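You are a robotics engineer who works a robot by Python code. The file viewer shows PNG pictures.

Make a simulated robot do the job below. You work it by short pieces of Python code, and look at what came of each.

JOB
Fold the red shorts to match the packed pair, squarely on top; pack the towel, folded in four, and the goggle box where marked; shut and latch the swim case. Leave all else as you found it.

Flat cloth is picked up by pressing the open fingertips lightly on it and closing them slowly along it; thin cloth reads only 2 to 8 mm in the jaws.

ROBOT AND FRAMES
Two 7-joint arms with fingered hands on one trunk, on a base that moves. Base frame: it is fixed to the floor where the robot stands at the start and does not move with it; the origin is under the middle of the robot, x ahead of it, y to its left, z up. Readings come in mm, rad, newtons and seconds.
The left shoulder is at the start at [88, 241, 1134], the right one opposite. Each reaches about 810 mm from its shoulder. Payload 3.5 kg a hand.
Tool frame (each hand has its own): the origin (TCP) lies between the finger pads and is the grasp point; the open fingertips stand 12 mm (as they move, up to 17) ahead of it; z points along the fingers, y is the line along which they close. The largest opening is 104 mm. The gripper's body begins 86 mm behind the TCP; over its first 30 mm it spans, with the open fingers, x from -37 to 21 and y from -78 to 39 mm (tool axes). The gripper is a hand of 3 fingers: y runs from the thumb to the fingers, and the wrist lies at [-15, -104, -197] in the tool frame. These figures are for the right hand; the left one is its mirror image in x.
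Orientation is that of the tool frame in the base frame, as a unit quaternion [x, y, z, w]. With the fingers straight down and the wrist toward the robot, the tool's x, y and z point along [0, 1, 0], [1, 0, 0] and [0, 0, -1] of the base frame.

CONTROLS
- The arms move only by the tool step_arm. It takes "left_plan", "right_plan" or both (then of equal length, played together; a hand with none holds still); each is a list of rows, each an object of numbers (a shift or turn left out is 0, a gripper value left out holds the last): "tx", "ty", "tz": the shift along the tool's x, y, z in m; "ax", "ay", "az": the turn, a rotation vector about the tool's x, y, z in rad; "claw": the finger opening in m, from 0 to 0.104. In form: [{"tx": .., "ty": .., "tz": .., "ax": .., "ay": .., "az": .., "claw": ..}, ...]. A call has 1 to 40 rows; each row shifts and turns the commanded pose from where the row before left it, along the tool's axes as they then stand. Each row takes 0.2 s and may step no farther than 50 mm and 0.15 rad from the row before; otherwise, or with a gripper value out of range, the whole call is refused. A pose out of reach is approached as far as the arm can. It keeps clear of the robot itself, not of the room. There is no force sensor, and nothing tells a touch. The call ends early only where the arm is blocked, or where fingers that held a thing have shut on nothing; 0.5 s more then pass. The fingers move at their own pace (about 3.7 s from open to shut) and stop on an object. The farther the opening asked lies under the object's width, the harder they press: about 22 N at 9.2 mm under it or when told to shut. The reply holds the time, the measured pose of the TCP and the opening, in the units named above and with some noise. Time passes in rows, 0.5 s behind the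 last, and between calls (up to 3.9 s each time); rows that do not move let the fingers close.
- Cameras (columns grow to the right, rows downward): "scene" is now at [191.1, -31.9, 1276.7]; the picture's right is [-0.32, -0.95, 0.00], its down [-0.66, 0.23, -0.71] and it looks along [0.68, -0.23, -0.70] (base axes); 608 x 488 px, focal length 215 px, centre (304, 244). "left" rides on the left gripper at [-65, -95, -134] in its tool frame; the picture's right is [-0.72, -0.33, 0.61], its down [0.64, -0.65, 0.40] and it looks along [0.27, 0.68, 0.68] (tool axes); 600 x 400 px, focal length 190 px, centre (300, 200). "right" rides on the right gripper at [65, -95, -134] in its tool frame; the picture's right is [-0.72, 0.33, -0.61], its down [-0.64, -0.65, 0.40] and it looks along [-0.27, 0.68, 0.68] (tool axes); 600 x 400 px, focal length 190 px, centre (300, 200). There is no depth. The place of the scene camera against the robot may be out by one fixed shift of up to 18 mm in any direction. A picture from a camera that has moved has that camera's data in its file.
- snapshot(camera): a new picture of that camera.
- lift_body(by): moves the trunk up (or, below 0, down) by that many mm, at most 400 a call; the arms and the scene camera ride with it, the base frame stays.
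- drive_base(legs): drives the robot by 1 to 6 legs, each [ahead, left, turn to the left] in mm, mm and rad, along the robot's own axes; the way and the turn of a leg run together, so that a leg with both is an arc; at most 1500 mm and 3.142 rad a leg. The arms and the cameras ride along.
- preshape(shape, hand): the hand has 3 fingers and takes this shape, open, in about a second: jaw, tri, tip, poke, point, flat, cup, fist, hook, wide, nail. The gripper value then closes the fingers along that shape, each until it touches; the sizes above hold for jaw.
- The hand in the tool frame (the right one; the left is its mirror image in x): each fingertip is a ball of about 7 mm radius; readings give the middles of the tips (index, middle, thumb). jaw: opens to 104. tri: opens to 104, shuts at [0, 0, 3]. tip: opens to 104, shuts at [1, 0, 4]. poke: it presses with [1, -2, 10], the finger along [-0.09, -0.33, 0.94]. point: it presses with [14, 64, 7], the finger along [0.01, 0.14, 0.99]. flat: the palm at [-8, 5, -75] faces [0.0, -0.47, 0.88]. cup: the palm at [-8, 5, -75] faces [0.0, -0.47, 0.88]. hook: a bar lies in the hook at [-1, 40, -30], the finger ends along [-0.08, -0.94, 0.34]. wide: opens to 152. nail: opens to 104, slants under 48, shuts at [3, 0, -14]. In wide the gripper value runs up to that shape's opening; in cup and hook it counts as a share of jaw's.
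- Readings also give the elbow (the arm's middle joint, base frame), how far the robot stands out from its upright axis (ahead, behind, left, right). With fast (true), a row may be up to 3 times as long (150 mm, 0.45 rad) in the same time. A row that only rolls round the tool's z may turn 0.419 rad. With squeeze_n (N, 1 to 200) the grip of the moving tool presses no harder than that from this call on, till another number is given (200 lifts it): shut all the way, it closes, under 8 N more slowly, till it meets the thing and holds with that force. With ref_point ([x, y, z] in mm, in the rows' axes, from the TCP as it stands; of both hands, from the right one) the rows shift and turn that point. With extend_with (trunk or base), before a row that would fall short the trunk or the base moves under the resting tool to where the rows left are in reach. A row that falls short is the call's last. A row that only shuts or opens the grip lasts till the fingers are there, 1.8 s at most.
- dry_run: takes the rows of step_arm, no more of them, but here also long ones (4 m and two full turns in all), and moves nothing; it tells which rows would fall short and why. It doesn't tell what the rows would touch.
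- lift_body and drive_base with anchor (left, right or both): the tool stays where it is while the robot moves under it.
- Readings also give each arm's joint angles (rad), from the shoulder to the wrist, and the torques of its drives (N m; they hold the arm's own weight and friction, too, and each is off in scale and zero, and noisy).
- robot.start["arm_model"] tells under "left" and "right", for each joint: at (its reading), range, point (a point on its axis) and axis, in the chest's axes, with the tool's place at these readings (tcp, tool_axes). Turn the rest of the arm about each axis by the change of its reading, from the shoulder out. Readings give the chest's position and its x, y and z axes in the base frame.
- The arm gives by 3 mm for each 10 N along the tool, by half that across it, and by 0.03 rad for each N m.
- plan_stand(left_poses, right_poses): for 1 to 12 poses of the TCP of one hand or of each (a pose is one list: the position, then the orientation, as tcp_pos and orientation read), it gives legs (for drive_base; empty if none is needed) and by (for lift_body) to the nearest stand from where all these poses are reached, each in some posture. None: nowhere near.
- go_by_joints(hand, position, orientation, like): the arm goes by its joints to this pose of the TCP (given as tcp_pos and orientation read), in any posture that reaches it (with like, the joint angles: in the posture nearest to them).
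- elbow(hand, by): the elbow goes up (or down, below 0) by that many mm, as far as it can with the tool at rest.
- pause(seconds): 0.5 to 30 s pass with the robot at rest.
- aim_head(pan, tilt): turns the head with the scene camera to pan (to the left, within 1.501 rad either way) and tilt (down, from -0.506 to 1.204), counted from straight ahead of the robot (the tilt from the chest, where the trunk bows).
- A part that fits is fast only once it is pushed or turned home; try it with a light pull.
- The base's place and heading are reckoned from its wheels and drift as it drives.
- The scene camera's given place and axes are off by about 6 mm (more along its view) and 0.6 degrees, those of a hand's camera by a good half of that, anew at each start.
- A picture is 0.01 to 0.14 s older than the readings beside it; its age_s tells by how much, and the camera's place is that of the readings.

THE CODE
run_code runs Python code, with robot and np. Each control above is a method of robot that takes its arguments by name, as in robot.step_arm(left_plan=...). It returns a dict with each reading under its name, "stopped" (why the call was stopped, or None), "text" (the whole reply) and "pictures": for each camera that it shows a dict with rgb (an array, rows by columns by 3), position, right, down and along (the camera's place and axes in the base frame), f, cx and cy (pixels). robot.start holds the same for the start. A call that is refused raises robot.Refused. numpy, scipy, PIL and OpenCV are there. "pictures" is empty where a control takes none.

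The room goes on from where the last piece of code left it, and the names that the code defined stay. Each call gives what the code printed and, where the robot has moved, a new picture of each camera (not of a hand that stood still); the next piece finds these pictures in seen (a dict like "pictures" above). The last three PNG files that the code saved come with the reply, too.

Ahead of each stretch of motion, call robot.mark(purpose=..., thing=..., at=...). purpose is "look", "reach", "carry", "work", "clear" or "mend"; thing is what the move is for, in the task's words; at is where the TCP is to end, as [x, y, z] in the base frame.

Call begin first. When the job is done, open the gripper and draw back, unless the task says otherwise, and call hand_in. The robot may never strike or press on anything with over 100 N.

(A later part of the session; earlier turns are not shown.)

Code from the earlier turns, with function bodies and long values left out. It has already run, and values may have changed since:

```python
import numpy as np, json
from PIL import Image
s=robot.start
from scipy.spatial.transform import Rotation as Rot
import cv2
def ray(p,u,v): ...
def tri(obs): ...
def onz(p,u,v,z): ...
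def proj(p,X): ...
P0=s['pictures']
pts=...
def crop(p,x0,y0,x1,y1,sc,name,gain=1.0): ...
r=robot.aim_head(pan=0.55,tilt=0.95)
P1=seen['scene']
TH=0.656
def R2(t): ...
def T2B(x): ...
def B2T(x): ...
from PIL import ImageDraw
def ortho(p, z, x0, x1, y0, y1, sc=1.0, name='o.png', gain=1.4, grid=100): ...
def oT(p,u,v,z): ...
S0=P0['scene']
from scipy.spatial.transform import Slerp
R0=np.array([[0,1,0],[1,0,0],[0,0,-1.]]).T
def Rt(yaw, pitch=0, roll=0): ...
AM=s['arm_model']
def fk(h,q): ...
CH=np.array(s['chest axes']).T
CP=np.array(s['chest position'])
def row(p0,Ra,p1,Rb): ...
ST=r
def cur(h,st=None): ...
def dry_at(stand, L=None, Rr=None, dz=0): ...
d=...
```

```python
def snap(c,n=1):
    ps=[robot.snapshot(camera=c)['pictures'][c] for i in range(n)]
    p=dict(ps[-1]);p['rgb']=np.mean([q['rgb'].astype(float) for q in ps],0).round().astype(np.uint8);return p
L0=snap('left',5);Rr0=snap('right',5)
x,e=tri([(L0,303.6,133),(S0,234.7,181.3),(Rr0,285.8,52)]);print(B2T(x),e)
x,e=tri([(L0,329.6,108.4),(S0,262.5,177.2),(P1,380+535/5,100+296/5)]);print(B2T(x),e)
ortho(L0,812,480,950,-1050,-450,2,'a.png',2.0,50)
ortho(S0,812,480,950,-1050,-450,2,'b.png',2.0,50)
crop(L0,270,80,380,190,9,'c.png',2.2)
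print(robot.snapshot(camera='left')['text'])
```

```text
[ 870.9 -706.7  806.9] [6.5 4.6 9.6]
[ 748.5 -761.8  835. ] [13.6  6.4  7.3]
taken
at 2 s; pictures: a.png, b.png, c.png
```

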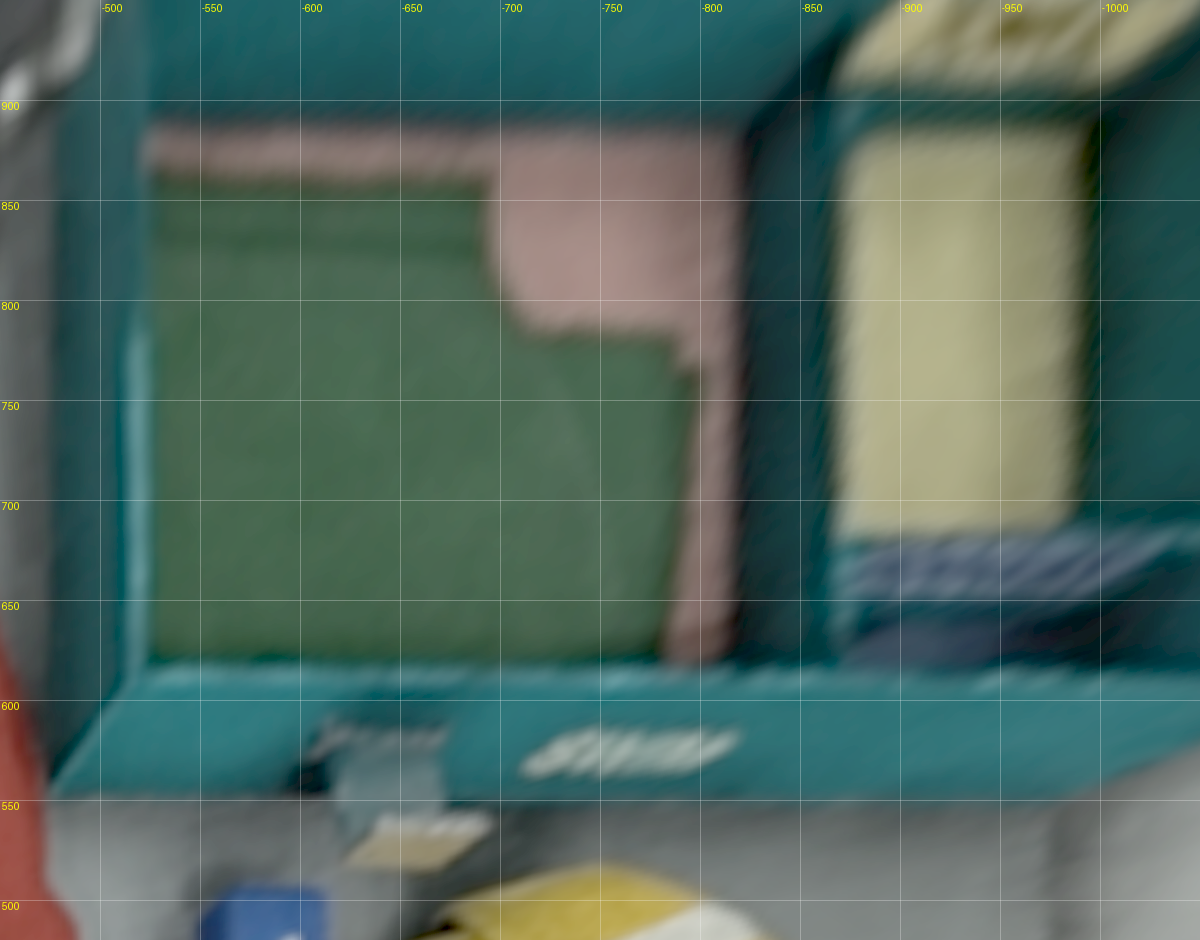

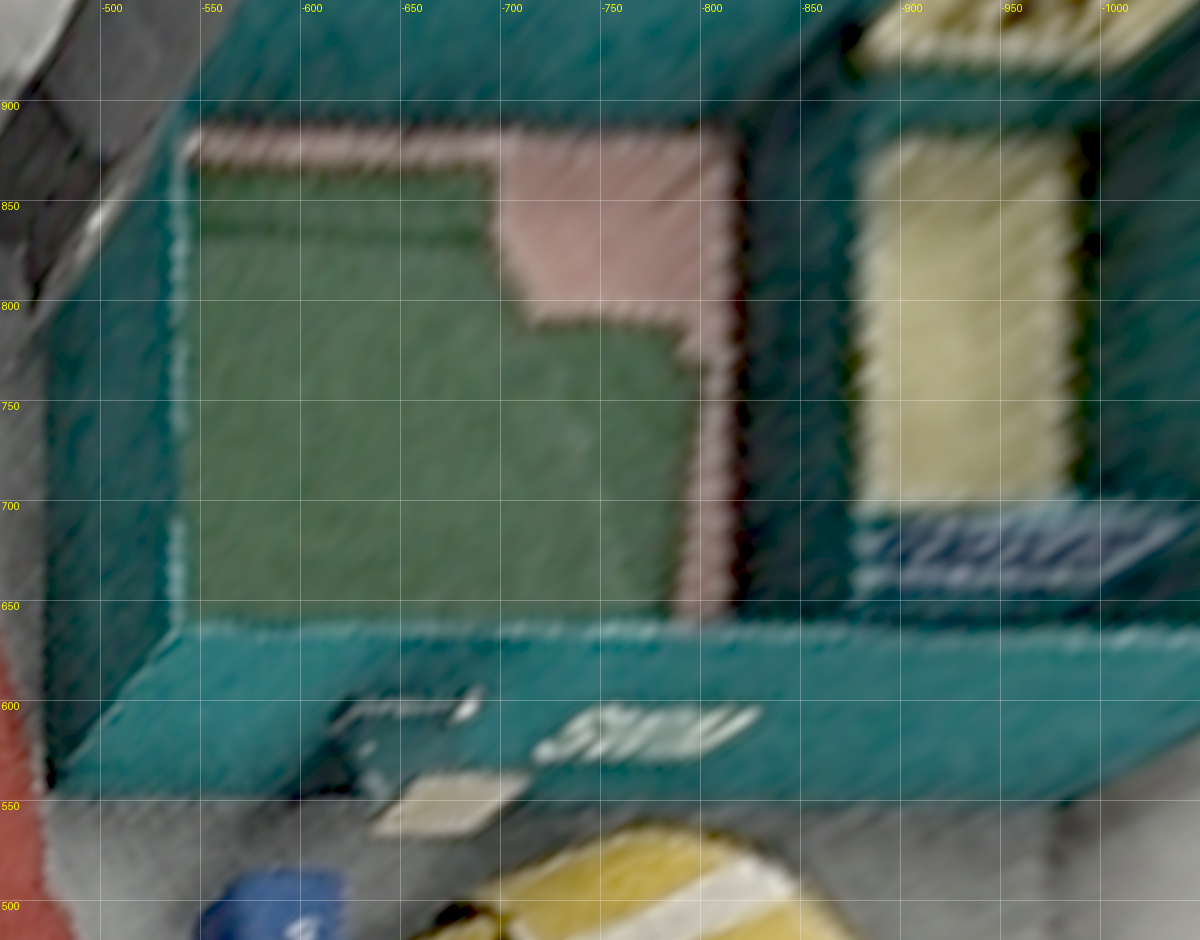

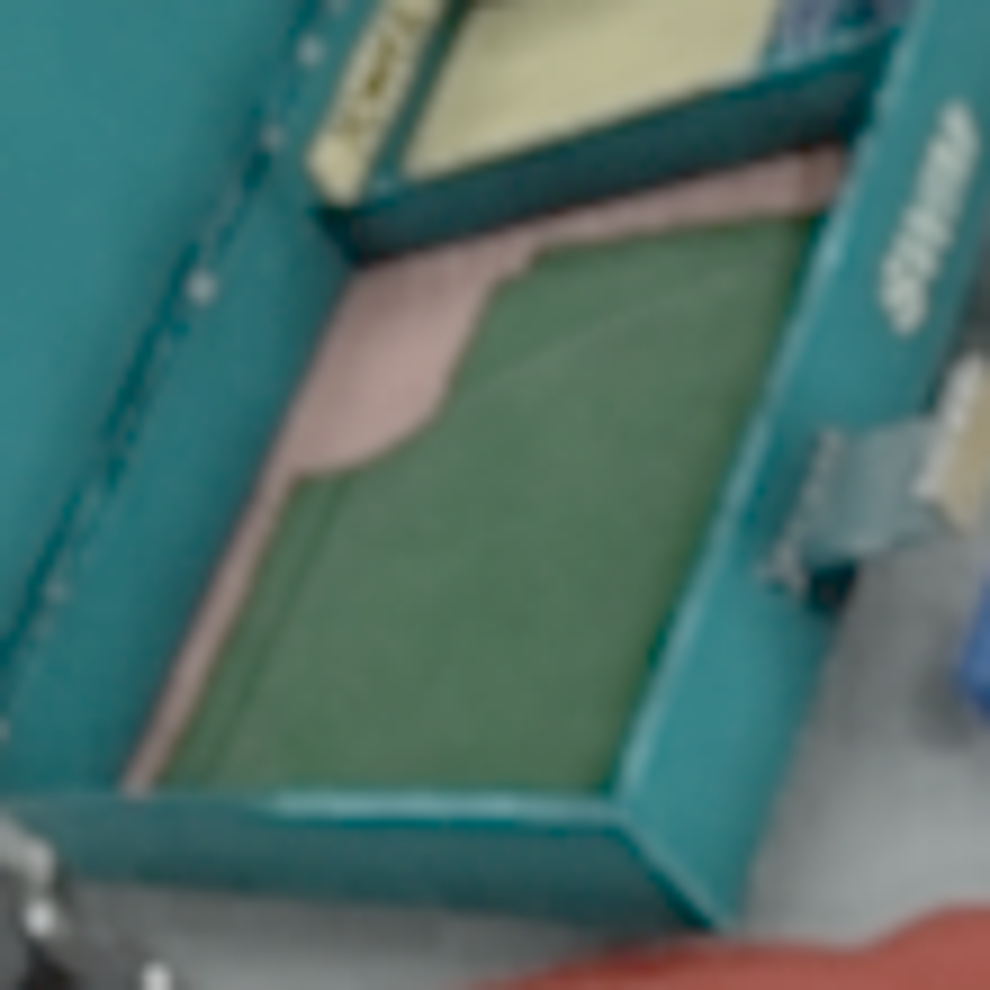

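```python
def short(d):
    return ' | '.join(l for l in d['text'].split('\n') if 'fingertips' not in l)
ZT=797
for stand in[(40,-200,40),(30,-230,45),(20,-200,35),(50,-250,40)]:
    d=dry_at(stand,L=[((370,110,900),Rt(5,0,0)),((370,110,ZT+10),Rt(5,0,0))],Rr=[((790,-8,900),Rt(0)),((790,-8,ZT+10),Rt(0))])
    print(stand,short(d))
for stand in[(40,-700,55),(0,-700,50),(20,-650,45),(0,-680,55),(30,-620,40)]:
  for rl in(15,35):
    d=dry_at(stand,L=[((370,-380,950),Rt(10,0,10)),((370,-494,ZT+20),Rt(0,0,rl))],Rr=[((790,-300,900),Rt(10,0,10)),((790,-376,ZT+20),Rt(0,0,35))])
    print(stand,rl,short(d))
```

```text
(40, -200, 40) every row is in reach
(30, -230, 45) every row is in reach
(20, -200, 35) every row is in reach
(50, -250, 40) every row is in reach
(40, -700, 55) 15 every row is in reach
(40, -700, 55) 35 every row is in reach
(0, -700, 50) 15 right hand would fall short: row 1, 2 (row 1: the arm is stretched; short by 42.0 mm and 0.07 rad; another posture of the arm reaches the last pose; with extend_with the robot looks for a place from which the rows are in reach)
(0, -700, 50) 35 right hand would fall short: row 1, 2 (row 1: the arm is stretched; short by 42.0 mm and 0.07 rad; another posture of the arm reaches the last pose; with extend_with the robot looks for a place from which the rows are in reach)
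(20, -650, 45) 15 right hand would fall short: row 1 (row 1: the arm is stretched; short by 14.0 mm and 0.017 rad; another posture of the arm reaches the last pose; with extend_with the robot looks for a place from which the rows are in reach)
(20, -650, 45) 35 right hand would fall short: row 1 (row 1: the arm is stretched; short by 14.0 mm and 0.017 rad; another posture of the arm reaches the last pose; with extend_with the robot looks for a place from which the rows are in reach)
(0, -680, 55) 15 right hand would fall short: row 1 (row 1: the arm is stretched; short by 9.0 mm and 0.017 rad; another posture of the arm reaches the last pose; with extend_with the robot looks for a place from which the rows are in reach)
(0, -680, 55) 35 right hand would fall short: row 1 (row 1: the arm is stretched; short by 9.0 mm and 0.017 rad; another posture of the arm reaches the last pose; with extend_with the robot looks for a place from which the rows are in reach)
(30, -620, 40) 15 right hand would fall short: row 1 (row 1: the arm is stretched; short by 7.0 mm and 0.017 rad; another posture of the arm reaches the last pose; with extend_with the robot looks for a place from which the rows are in reach)
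(30, -620, 40) 35 left hand would fall short: row 2 (row 2: the arm would meet the robot's body; short by 45.0 mm and 0.122 rad; the last pose is in reach with the trunk moved by 50.0 mm; with extend_with the robot looks for a place from which the rows are in reach) | right hand would fall short: row 1 (row 1: the arm is stretched; short by 7.0 mm and 0.017 rad; another posture of the arm reaches the last pose; with extend_with the robot looks for a place from which the rows are in reach)
at 2 s; pictures: scene
```

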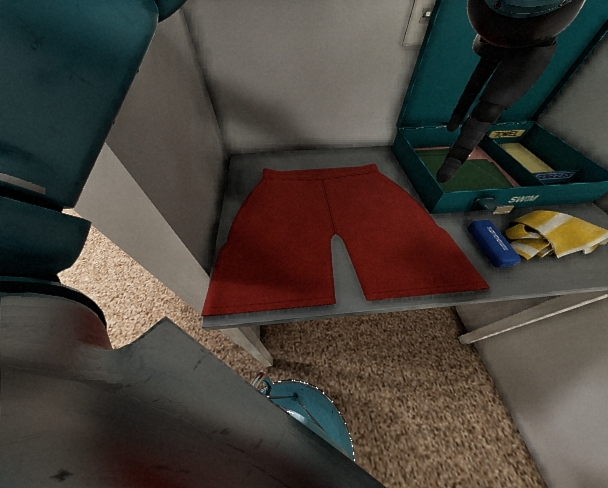

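```python
from scipy.interpolate import PchipInterpolator
OFF=np.zeros(3)
def T2B(x): return np.array(x,float)@R2(TH).T+OFF
def B2T(x): return (np.array(x,float)-OFF)@R2(TH)
def curT(h):
    p,R=cur(h);return B2T(p),R2(-TH)@R
def standT():
    x,y,hd=ST['robot x, y, heading'];p=B2T([x,y,0]);return np.array([p[0],p[1],np.degrees(hd-TH)])
def ypr(R):
    e=Rot.from_matrix(R0.T@R).as_euler('ZXY',degrees=True);return np.array([-e[0],-e[1],e[2]])
def sample(W,v=40,w=0.12,ease=True,smooth=True,nmin=1):
    # W: hand -> list of (p,R,claw or None), first entry the start; same count for both hands
    n=len(next(iter(W.values())));k=np.arange(n);ss=np.linspace(0,n-1,120*(n-1)+1);F={}
    cost=np.zeros(len(ss)-1)
    for h,wp in W.items():
        Pn=np.array([a[0] for a in wp],float)
        fp=PchipInterpolator(k,Pn) if(smooth and n>2) else (lambda t,Pn=Pn:np.stack([np.interp(t,k,Pn[:,i]) for i in range(3)],-1))
        fr=Slerp(k,Rot.from_matrix([a[1] for a in wp]));F[h]=(fp,fr)
        pp=fp(ss);rr=fr(ss)
        cost=np.maximum(cost,np.maximum(np.linalg.norm(np.diff(pp,axis=0),axis=1)/v,(rr[:-1].inv()*rr[1:]).magnitude()/w))
    c=np.r_[0,np.cumsum(cost+1e-6)];tot=c[-1]
    N=max(nmin,int(np.ceil(tot+(1.6 if ease and tot>1.2 else 0))))
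    wt=np.ones(N)
    if ease and N>=3: wt[0]=wt[-1]=0.35
    if ease and N>=5: wt[1]=wt[-2]=0.85
    t=np.interp(np.r_[0,np.cumsum(wt)]/wt.sum()*tot,c,ss);t=np.clip(t,0,n-1);out={}
    for h,wp in W.items():
        fp,fr=F[h];cl=[a[2] if len(a)>2 else None for a in wp]
        out[h]=[(fp(x),fr(x).as_matrix(),cl[int(np.ceil(x-1e-9))]) for x in t]
    return out
def torows(seq):
    rows=[]
    for a,b in zip(seq[:-1],seq[1:]):
        q=row(a[0],a[1],b[0],b[1])
        if b[2] is not None: q['claw']=float(b[2])/1000
        rows.append(q)
    return rows
def show(r=None):
    r=r or ST
    if r.get('stopped'): print('STOPPED:',r['stopped'])
    ex=[l for l in r['text'].split('\n') if not l.startswith(('t:','left_','right_','trunk','robot x','stands','chest','head'))]
    if ex: print(ex)
    for h in('left','right'):
        p,R=curT(h);print(h,p,'ypr',ypr(R),'w',r[h+'_width'],'elb',B2T(r[h+'_elbow']),'q',r[h+'_joint angles'])
    print('t',r['t'],'stand',standT(),'chest',r['chest position'],r['chest axes'][2],'out',r['stands out'])
def upd(r):
    global ST
    ST=r;return r
def mv(L=None,R=None,v=40,w=0.12,dry=False,ease=True,smooth=True,nmin=1,start=None,quiet=False,**kw):
    W={}
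    for h,wp in(('left',L),('right',R)):
        if wp: W[h]=[(*((start or {}).get(h) or curT(h)),None)]+[(np.array(a[0],float),a[1],a[2] if len(a)>2 else None) for a in wp]
    S=sample(W,v,w,ease,smooth,nmin);pl={h+'_plan':torows(q) for h,q in S.items()}
    n=len(next(iter(pl.values())))
    if dry:
        print(n,'rows:',short(robot.dry_run(**{k:x[:40] for k,x in pl.items()})));return S
    for i in range(0,n,40):
        r=upd(robot.step_arm(**{k:x[i:i+40] for k,x in pl.items()},**kw))
        if r.get('stopped'): break
    if not quiet: show(r)
    return r
def leg_to(a,b):
    # one arc from stand a to stand b (X,Y,heading deg)
    th=np.radians(b[2]-a[2]);d=(R2(-np.radians(a[2]))@[b[0]-a[0],b[1]-a[1],0])[:2]
    if abs(th)<1e-4: return [float(d[0]),float(d[1]),0.0]
    V=np.array([[np.sin(th),-(1-np.cos(th))],[1-np.cos(th),np.sin(th)]])/th
    u=np.linalg.solve(V,d);return [float(u[0]),float(u[1]),float(th)]
def along_leg(a,leg,f):
    th=leg[2]*f
    V=np.array([[np.sin(th),-(1-np.cos(th))],[1-np.cos(th),np.sin(th)]])/th if abs(th)>1e-6 else np.eye(2)
    d=R2(np.radians(a[2]))@np.r_[V@np.array(leg[:2])*f,0];return np.array([a[0]+d[0],a[1]+d[1],a[2]+np.degrees(th)])
def ride(p,a,b): return R2(np.radians(b[2]-a[2]))@(np.array(p,float)-[a[0],a[1],0])+[b[0],b[1],0]
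def mark(purpose,thing,at): robot.mark(purpose=purpose,thing=thing,at=[float(x) for x in T2B(at)])
A=(15,-230,42);B=(70,-620,53)
print(ride((370,-32,980),A,B),ride((790,-77,910),A,B))
print(short(dry_at(A,L=[((370,110,900),Rt(5)),((370,110,807),Rt(5)),((365,-32,980),Rt(0,0,10))],Rr=[((790,-8,900),Rt(5)),((790,-8,807),Rt(5)),((790,-77,910),Rt(0,0,10))])))
print(short(dry_at(B,L=[((360,-360,980),Rt(11,0,10)),((370,-494,817),Rt(0,0,35))],Rr=[((785,-320,910),Rt(11,0,10)),((790,-376,817),Rt(0,0,40))])))
show()
```

```text
[ 380.7 -357.9  980. ] [ 801.6 -321.9  910. ]
every row is in reach
left hand would fall short: row 2 (row 2: the arm would meet the robot's body; short by 148.0 mm and 0.332 rad; no clear posture reaches the last pose from here; it does with the base -100.0 mm ahead and 0.0 to the left; it does with the tool turned by [0.017, 0.471, 0.209] rad about the base axes; with extend_with the robot looks for a place from which the rows are in reach)
left [ 381.5 -273.6 1118.3] ypr [-37.7  -0.2  -0. ] w 103.6 elb [ 464.6   29.8 1269. ] q [2.225, 0.314, -1.443, 1.864, 1.428, -1.686, 1.529]
right [ 149.3 -487.4  961.7] ypr [-37.7  -0.2  -0. ] w 103.6 elb [-130.7 -486.2  959. ] q [0.588, 0.838, -0.002, 2.51, 0.892, -1.962, 0.705]
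t 1.6 stand [  4.3   0.6 -37.5] chest [68.0, 0.0, 1137.4] [0.1889, 0.0, 0.982] out [540.0, 240.0, 360.0, 540.0]
at 2 s; pictures: scene
```

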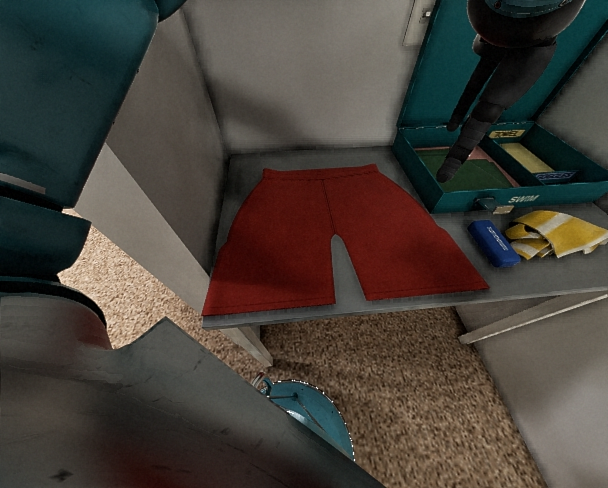

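```python
for B in[(40,-700,55),(50,-700,56),(50,-690,58),(30,-680,58),(40,-720,54)]:
    pl=ride((375,10,950),A,B);pr=ride((790,-60,895),A,B)
    for rl in(25,35):
        print(B,rl,pl,pr,short(dry_at(B,L=[(pl,Rt(B[2]-A[2],0,10)),((370,-494,817),Rt(0,0,rl))],Rr=[(pr,Rt(B[2]-A[2],0,10)),((790,-376,817),Rt(0,0,40))]))[:130])
```

```text
(40, -700, 55) 25 [ 336.8 -385.2  950. ] [ 756.9 -360.   895. ] every row is in reach
(40, -700, 55) 35 [ 336.8 -385.2  950. ] [ 756.9 -360.   895. ] every row is in reach
(50, -700, 56) 25 [ 341.2 -380.   950. ] [ 760.9 -347.6  895. ] every row is in reach
(50, -700, 56) 35 [ 341.2 -380.   950. ] [ 760.9 -347.6  895. ] left hand would fall short: row 2 (row 2: the arm would meet the robot's body; short by 19.0 mm and 0.052 rad; the last pose is in
(50, -690, 58) 25 [ 329.9 -360.1  950. ] [ 748.1 -313.   895. ] every row is in reach
(50, -690, 58) 35 [ 329.9 -360.1  950. ] [ 748.1 -313.   895. ] left hand would fall short: row 2 (row 2: the arm would meet the robot's body; short by 38.0 mm and 0.105 rad; the last pose is in
(30, -680, 58) 25 [ 309.9 -350.1  950. ] [ 728.1 -303.   895. ] every row is in reach
(30, -680, 58) 35 [ 309.9 -350.1  950. ] [ 728.1 -303.   895. ] every row is in reach
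(40, -720, 54) 25 [ 342.2 -410.4  950. ] [ 762.7 -392.6  895. ] every row is in reach
(40, -720, 54) 35 [ 342.2 -410.4  950. ] [ 762.7 -392.6  895. ] every row is in reach
at 2 s; pictures: scene
```

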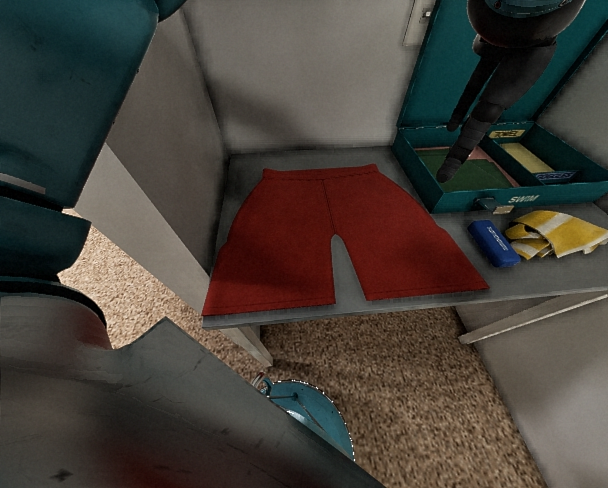

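```python
S=standT()
def rob(p,S=None):
    S=standT() if S is None else S
    return R2(np.radians(S[2]))@np.array(p,float)+[S[0],S[1],0]
mark("reach","red shorts",(370,110,807))
r=mv(L=[(rob((440,-20,960)),Rt(S[2]-35),60)],R=[(rob((560,-320,980)),Rt(S[2]-30),60)])
print(r['left_fingertips'],r['right_fingertips'])
A=(15,-230,42);leg=leg_to(standT(),A);print(leg)
for f in np.linspace(0,1,6):
    b=along_leg(standT(),leg,f)
    print(b,'Lelb',ride(B2T(ST['left_elbow']),standT(),b),'L',ride(curT('left')[0],standT(),b),'Relb',ride(B2T(ST['right_elbow']),standT(),b),'R',ride(curT('right')[0],standT(),b))
```

```text
["left joints allow a turn about the tool's z of: [3.665, -2.443]", "right joints allow a turn about the tool's z of: [2.269, -2.618]"]
left [ 341.  -283.2  959.6] ypr [-72.7   0.1   0.1] w 60.1 elb [ 499.9   38.  1169. ] q [1.892, 0.414, -1.616, 2.119, 1.077, -1.243, 1.206]
right [ 254.2 -593.9  980.2] ypr [-67.5  -0.2   0.1] w 60.1 elb [ -39.6 -528.5 1036. ] q [1.215, 0.796, -0.677, 1.909, 0.658, -1.913, 1.093]
t 3.4 stand [  4.3   0.6 -37.5] chest [68.3, 0.0, 1136.9] [0.1895, 0.0, 0.9819] out [620.0, 240.0, 390.0, 520.0]
[[-5.8, 37.0, 4.6], [10.8, 36.1, 4.2], [-0.1, -39.0, 3.2]] [[5.8, 36.8, 4.3], [-10.4, 37.1, 4.0], [-0.1, -37.6, 3.3]]
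[1.6651959205199256, -250.40192042756493, 1.3870382858376185]
[  4.3   0.6 -37.5] Lelb [ 499.9   38.  1169. ] L [ 341.  -283.2  959.6] Relb [ -39.6 -528.5 1036. ] R [ 254.2 -593.9  980.2]
[-20.  -43.  -21.6] Lelb [ 446.4  128.6 1169. ] L [ 381.6 -223.7  959.6] Relb [  82.7 -564.  1036. ] R [ 383.1 -546.4  980.2]
[-31.4 -91.6  -5.7] Lelb [ 370.1  201.2 1169. ] L [ 404.3 -155.5  959.6] Relb [ 210.  -564.5 1036. ] R [ 494.1 -465.3  980.2]
[ -29.1 -141.5   10.2] Lelb [ 276.9  250.1 1169. ] L [407.4 -83.6 959.6] Relb [ 332.5 -530.2 1036. ] R [ 578.7 -357.   980.2]
[ -13.2 -188.8   26.1] Lelb [ 173.8  271.6 1169. ] L [390.7 -13.6 959.6] Relb [ 441.  -463.6 1036. ] R [ 630.3 -229.6  980.2]
[  15. -230.   42.] Lelb [  68.8  264.1 1169. ] L [355.5  49.2 959.6] Relb [ 527.2 -369.9 1036. ] R [645.1 -93.  980.2]
at 3 s; pictures: scene, right, left
```

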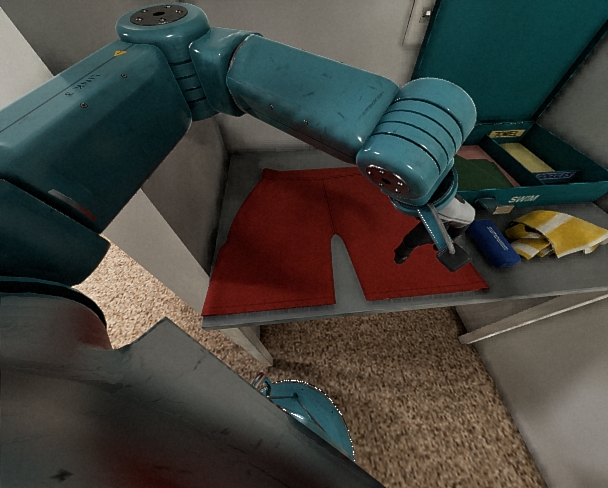

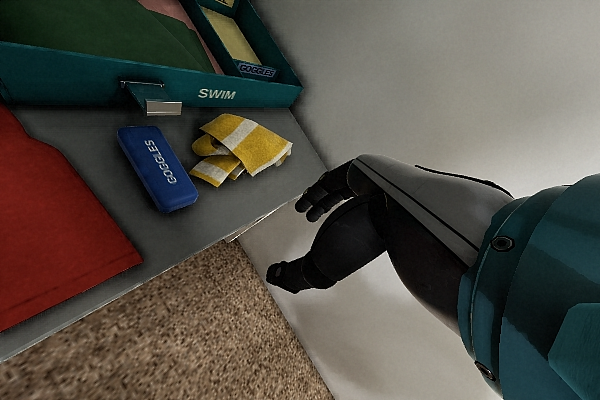

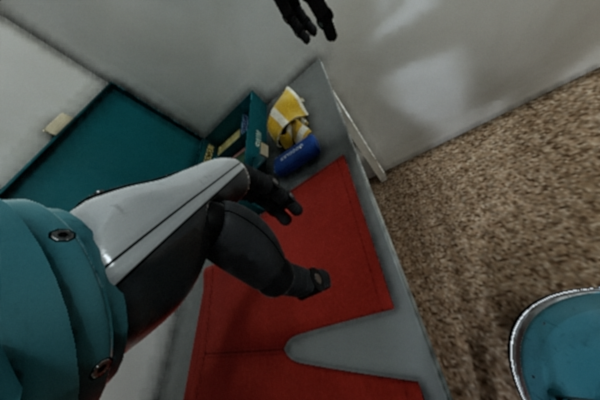

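```python
L1=snap('left',4);R1=snap('right',4);S1=snap('scene',3)
crop(R1,0,0,340,380,3,'a.png',1.7)
crop(L1,170,40,460,400,3,'b.png',1.7)
crop(R1,100,50,320,220,6,'c.png',1.9)
```

```text
at 3 s; pictures: a.png, b.png, c.png
```

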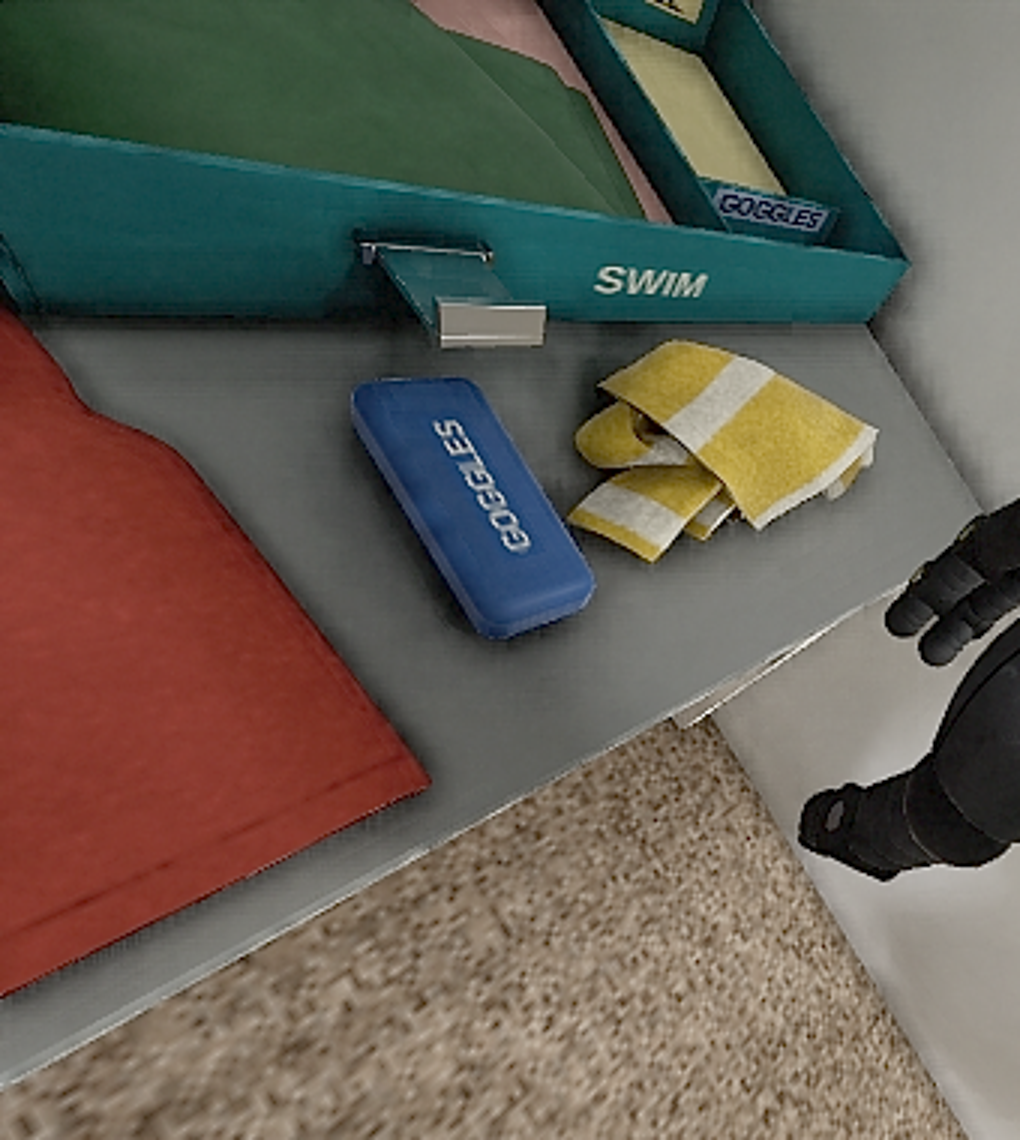

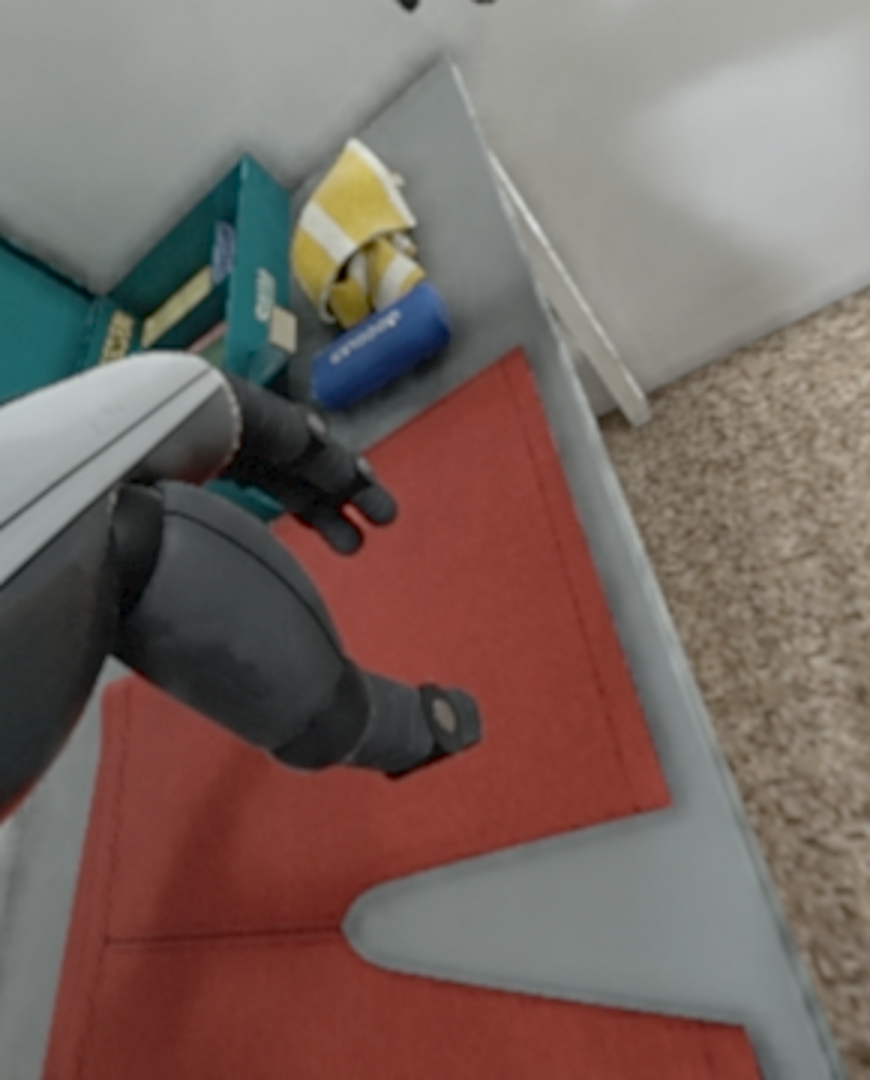

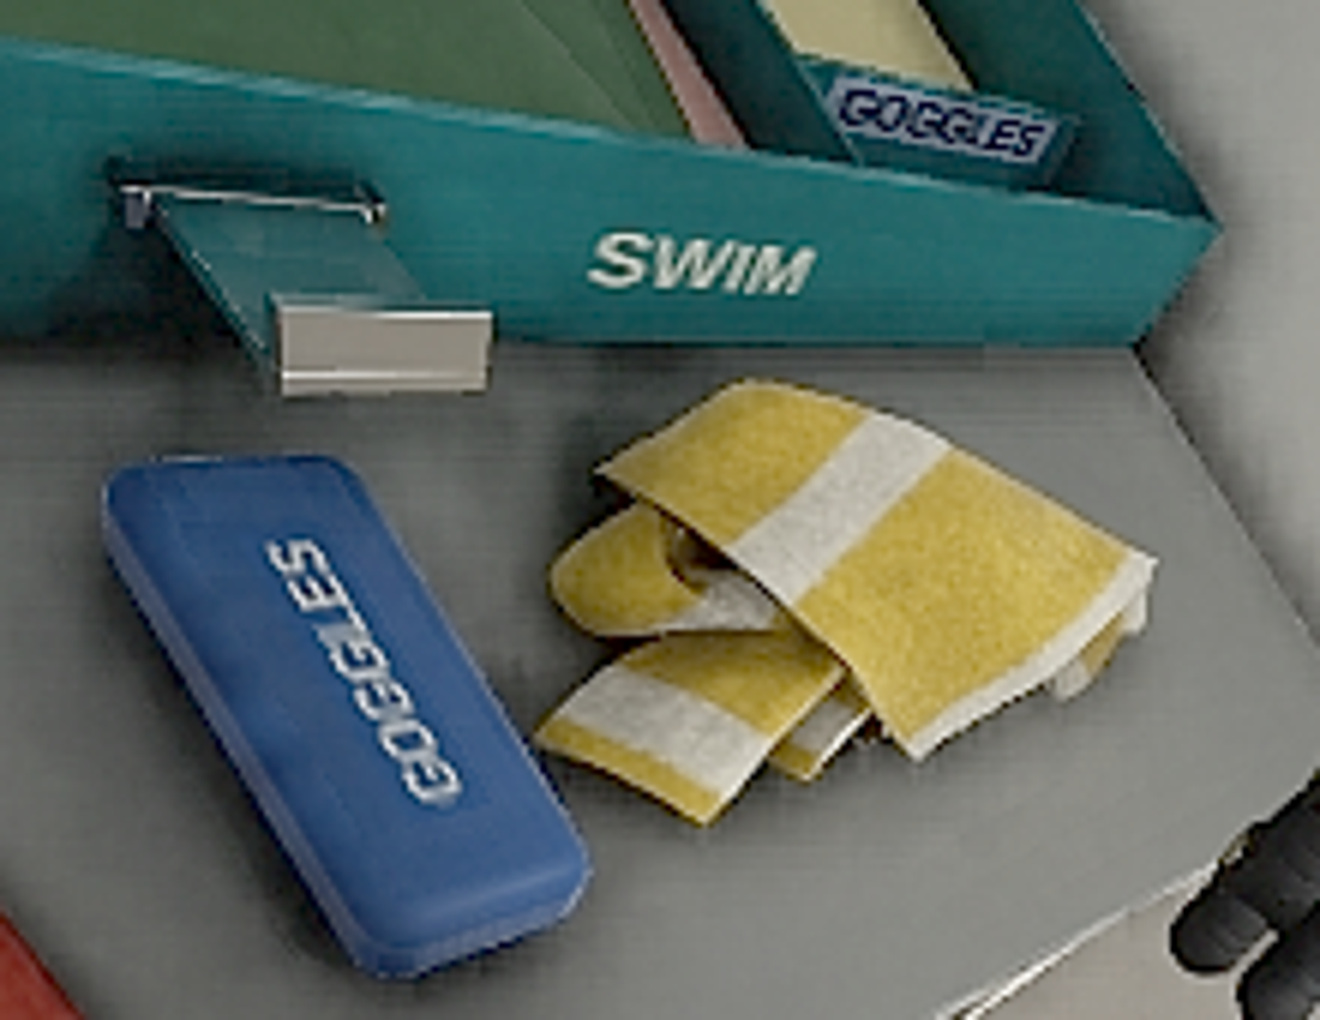

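```python
ob={'hemRO':[(R1,143.7,262.3),(L1,344.3,155.3),(L0,455.5,178.5),(Rr0,241.5,169.3)],
'hemRI':[(L1,394,308.7),(L0,423,318)],
'hemLI':[(L1,418.3,381.7),(L0,412.5,360)],
'cFRt':[(R1,303,87.7),(L1,252.3,90.7),(L0,392,31.3),(Rr0,372,134)],
'tab1':[(R1,146.7,101.5),(Rr0,283.7,94.2)],'tab2':[(R1,182,102.3),(Rr0,299.2,102)],'tab3':[(R1,181,115),(Rr0,294.5,110.2)],'tab4':[(R1,147,115.7),(Rr0,279,102)],
'pinL':[(R1,121,81.5),(Rr0,273,85.5),(S0,272,209),(P1,475.5,200)],
'towA':[(R1,293,143.3),(L0,439.5,54),(L1,288,86.7),(Rr0,353.3,158.7)],
'towB':[(R1,253,176.7),(L0,444.4,102),(Rr0,317,168.5),(L1,308.7,115)],
'tabc':[(L1,319,59),(L0,507,12)],
'gogT':[(R1,161,162),(Rr0,274,127.5),(L0,404,146),(L1,292,153)],
}
for k,v in ob.items():
    x,e=tri(v);print(k,B2T(x),e)
S=standT();M=(-45,-300,-8);A=(15,-232,42)
legs=[leg_to(S,M),leg_to(M,A)];print(legs)
for a,leg in((S,legs[0]),(M,legs[1])):
  for f in np.linspace(0,1,7):
    b=along_leg(a,leg,f);e=ride(B2T(ST['left_elbow']),S,b)
    print(b,'Lelb',e,'gap',np.hypot(max(0,435-e[0]),max(0,140-e[1])).round(),'R',ride(curT('right')[0],S,b))
```

```text
hemRO [ 323.8 -513.9  799.2] [3.  1.1 3.3 3.9]
hemRI [ 325.6 -226.4  800.3] [0.2 0.2]
hemLI [ 325.8 -157.5  802.3] [1.1 1.1]
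cFRt [  558.7 -1005.4   875.9] [4.6 3.2 7.3 3.5]
tab1 [ 491.7 -590.7  882.8] [0.3 0.3]
tab2 [ 487.6 -631.2  887. ] [0.4 0.4]
tab3 [ 484.5 -632.7  865. ] [0.1 0.1]
tab4 [ 485.7 -589.2  864.5] [0.4 0.4]
pinL [ 559.6 -591.2  847. ] [1.5 3.5 2.1 1.6]
towA [ 402.6 -832.6  862.5] [3.8 4.9 0.9 2.3]
towB [ 381.6 -734.6  799.9] [4.  5.4 3.9 2.5]
tabc [ 297.8 -971.7  808. ] [0.1 0.1]
gogT [ 436.  -584.4  829.9] [1.7 4.4 4.7 1.4]
[[71.43489311683666, -299.5744465062851, 0.5143736598404537], [79.76665025131831, 49.02736545008353, 0.8726646259971648]]
[  4.3   0.6 -37.5] Lelb [ 499.9   38.  1169. ] gap 102.0 R [ 254.2 -593.9  980.2]
[-14.5 -47.1 -32.6] Lelb [ 476.    32.5 1169. ] gap 107.0 R [ 285.3 -618.1  980.2]
[-29.3 -96.3 -27.6] Lelb [ 452.6   25.1 1169. ] gap 115.0 R [ 318.3 -639.4  980.2]
[ -39.8 -146.5  -22.7] Lelb [ 430.    15.7 1169. ] gap 124.0 R [ 353.1 -657.9  980.2]
[ -45.9 -197.5  -17.8] Lelb [ 408.2    4.4 1169. ] gap 138.0 R [ 389.3 -673.3  980.2]
[ -47.6 -248.8  -12.9] Lelb [ 387.5   -8.8 1169. ] gap 156.0 R [ 426.7 -685.6  980.2]
[ -45. -300.   -8.] Lelb [ 368.   -23.6 1169. ] gap 177.0 R [ 465.  -694.6  980.2]
[ -45. -300.   -8.] Lelb [ 368.   -23.6 1169. ] gap 177.0 R [ 465.  -694.6  980.2]
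[ -31.2 -292.7    0.3] Lelb [ 337.4   40.6 1169. ] gap 139.0 R [ 530.6 -609.3  980.2]
[ -18.6 -283.6    8.7] Lelb [ 297.8   99.7 1169. ] gap 143.0 R [ 583.2 -515.4  980.2]
[  -7.5 -272.7   17. ] Lelb [ 250.1  152.4 1169. ] gap 185.0 R [ 621.5 -414.8  980.2]
[   2.  -260.2   25.3] Lelb [ 195.2  197.6 1169. ] gap 240.0 R [ 644.9 -309.7  980.2]
[   9.5 -246.6   33.7] Lelb [ 134.3  234.4 1169. ] gap 301.0 R [ 652.9 -202.4  980.2]
[  15. -232.   42.] Lelb [  68.8  262.1 1169. ] gap 366.0 R [645.1 -95.  980.2]
at 3 s; pictures: none, as the robot has not moved
```

```python
mark("reach","red shorts",(355,49,960))
r=upd(robot.drive_base(legs=legs));show()
robot.mark(purpose="look",thing="red shorts",at=ST['left_tcp_pos'])
r=upd(robot.aim_head(pan=-0.35,tilt=0.85))
```

```text
left [357.9  51.1 960.1] ypr [6.3 0.1 0. ] w 60.1 elb [  74.   269.9 1169. ] q [1.892, 0.415, -1.614, 2.119, 1.079, -1.243, 1.208]
right [645.7 -95.1 980.2] ypr [11.3 -0.1  0.1] w 60.1 elb [ 524.6 -371.  1036. ] q [1.215, 0.796, -0.677, 1.911, 0.658, -1.911, 1.093]
t 7.9 stand [  12.1 -225.9   41.1] chest [163.5, -105.6, 1136.9] [0.0371, 0.1856, 0.9819] out [620.0, 240.0, 390.0, 520.0]
at 9 s; pictures: scene, right, left
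```

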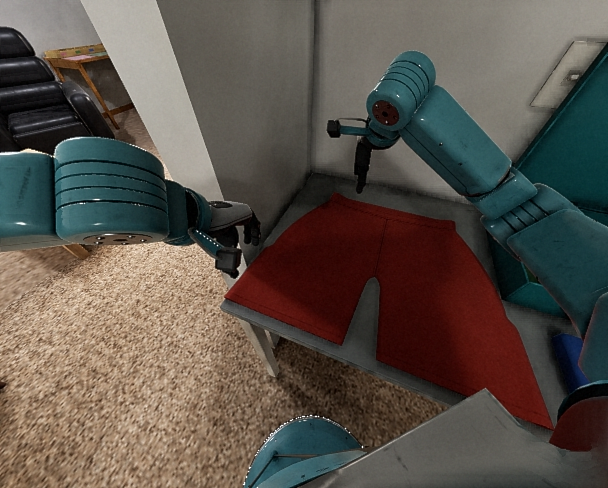

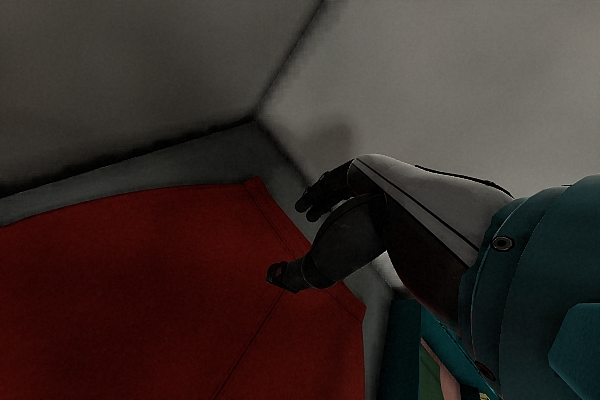

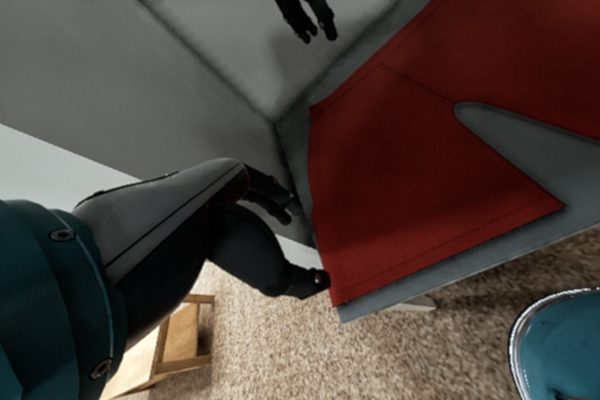

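```python
L2=snap('left',4);R2_=snap('right',4);S2=snap('scene',4)
ortho(L2,800,280,900,-540,220,1.5,'a.png',1.7,50)
ortho(R2_,800,280,900,-540,220,1.5,'b.png',2.0,50)
ortho(S2,800,280,900,-540,220,1.5,'c.png',1.7,50)
```

```text
at 9 s; pictures: a.png, b.png, c.png
```

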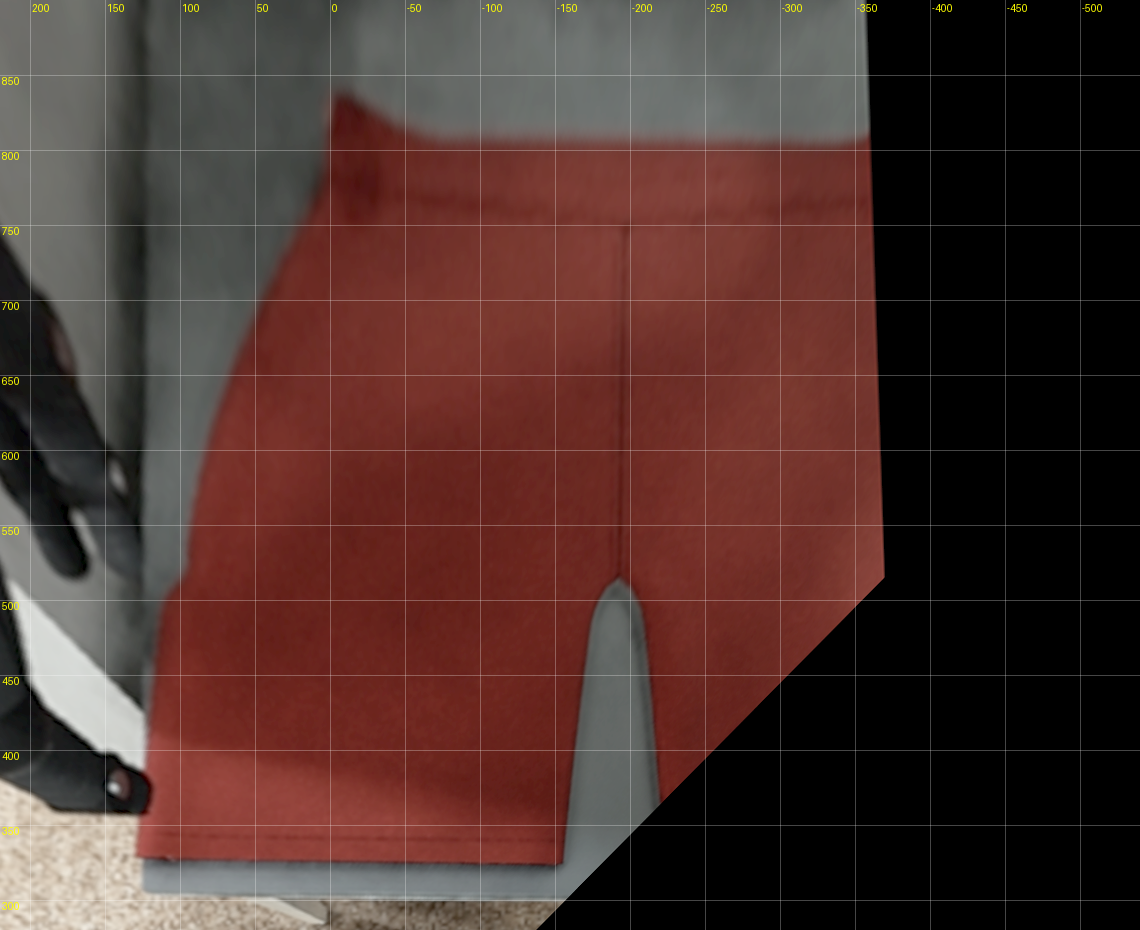

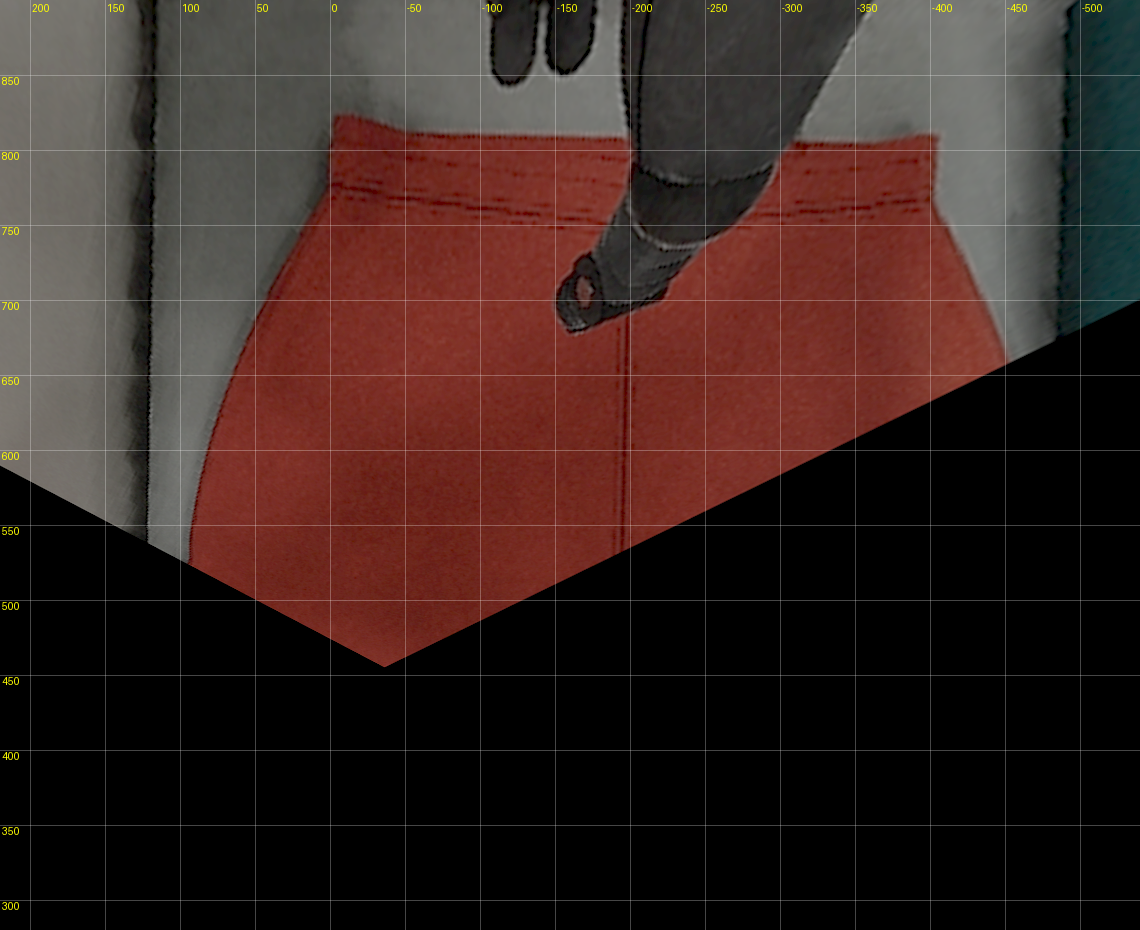

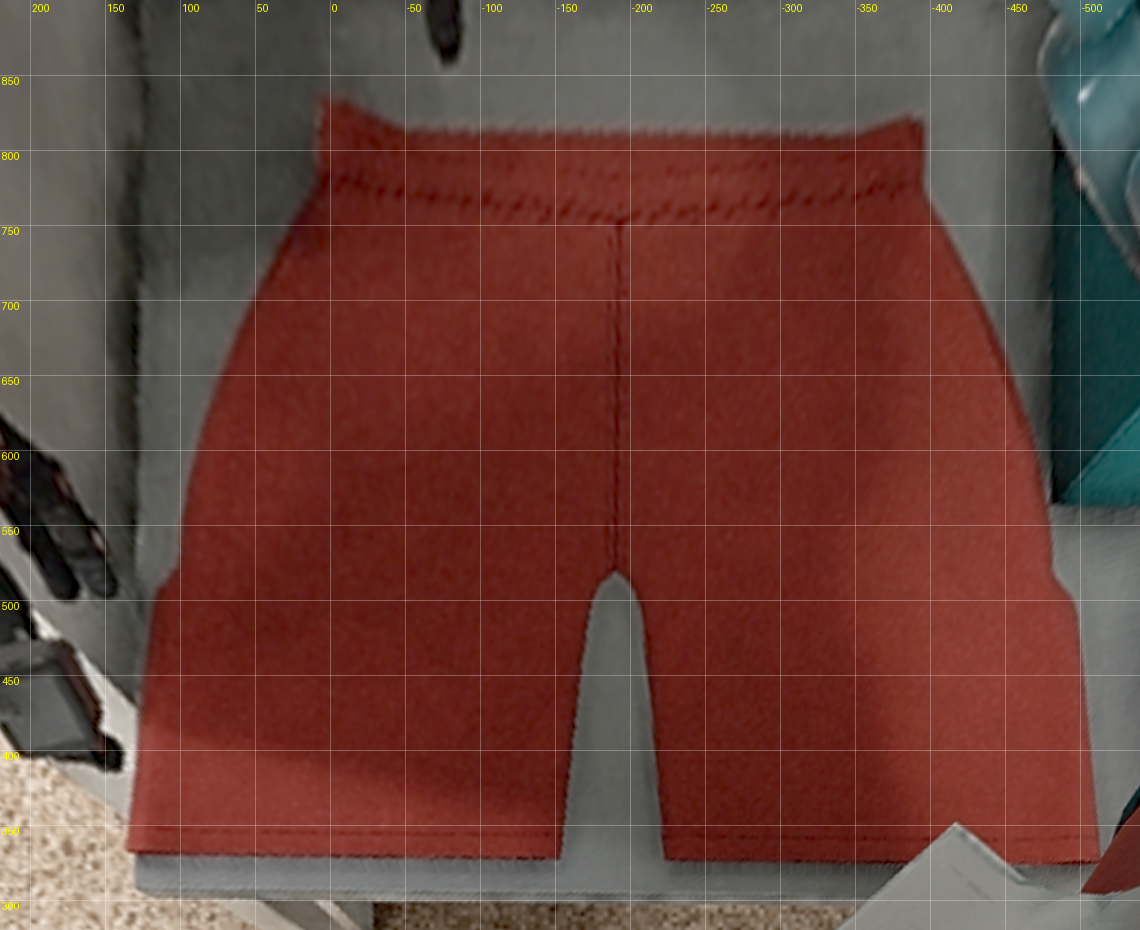

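```python
def reframe(dth,pivot,shift=(0,0)):
    # turn the table frame by dth about pivot (table coords); a point now read at pivot will be read at pivot+shift
    global TH,OFF
    pb=T2B([pivot[0],pivot[1],0]);TH+=dth
    OFF=pb-R2(TH)@np.array([pivot[0]+shift[0],pivot[1]+shift[1],0.])
reframe(-0.011,(326,-192))
mark("reach","red shorts",(371,108,808))
r=mv(L=[((368,100,880),Rt(-3)),((371,107,828),Rt(-6))],R=[((750,-25,890),Rt(4)),((768,-9,835),Rt(2))])
print(r['left_joint torques'],r['right_joint torques'])
L3=snap('left',3);R3=snap('right',3)
crop(L3,200,120,440,360,4,'a.png',1.7);crop(R3,160,120,400,360,4,'b.png',2.0)
```

```text
["left joints allow a turn about the tool's z of: [2.967, -2.618]", "right joints allow a turn about the tool's z of: [0.524, -1.222]"]
left [370.6 106.9 827.8] ypr [-5.9  0.1  0.2] w 60.1 elb [  40.5  280.9 1093. ] q [1.641, 0.511, -1.791, 1.894, 0.911, -0.836, 0.806]
right [767.9  -8.5 835.1] ypr [2.  0.1 0. ] w 60.1 elb [ 503.5 -256.4 1017. ] q [1.274, 0.421, -0.829, 0.941, 0.354, -1.339, 1.038]
t 11.3 stand [  12.6 -229.3   41.7] chest [163.2, -105.4, 1136.8] [0.0369, 0.1858, 0.9819] out [760.0, 240.0, 430.0, 420.0]
[10.88, -0.93, 5.94, 2.4, -0.4, 0.32, 0.09] [19.48, 2.3, 4.34, 4.48, -0.76, 0.34, 0.07]
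at 11 s; pictures: scene, right, left, a.png, b.png
```

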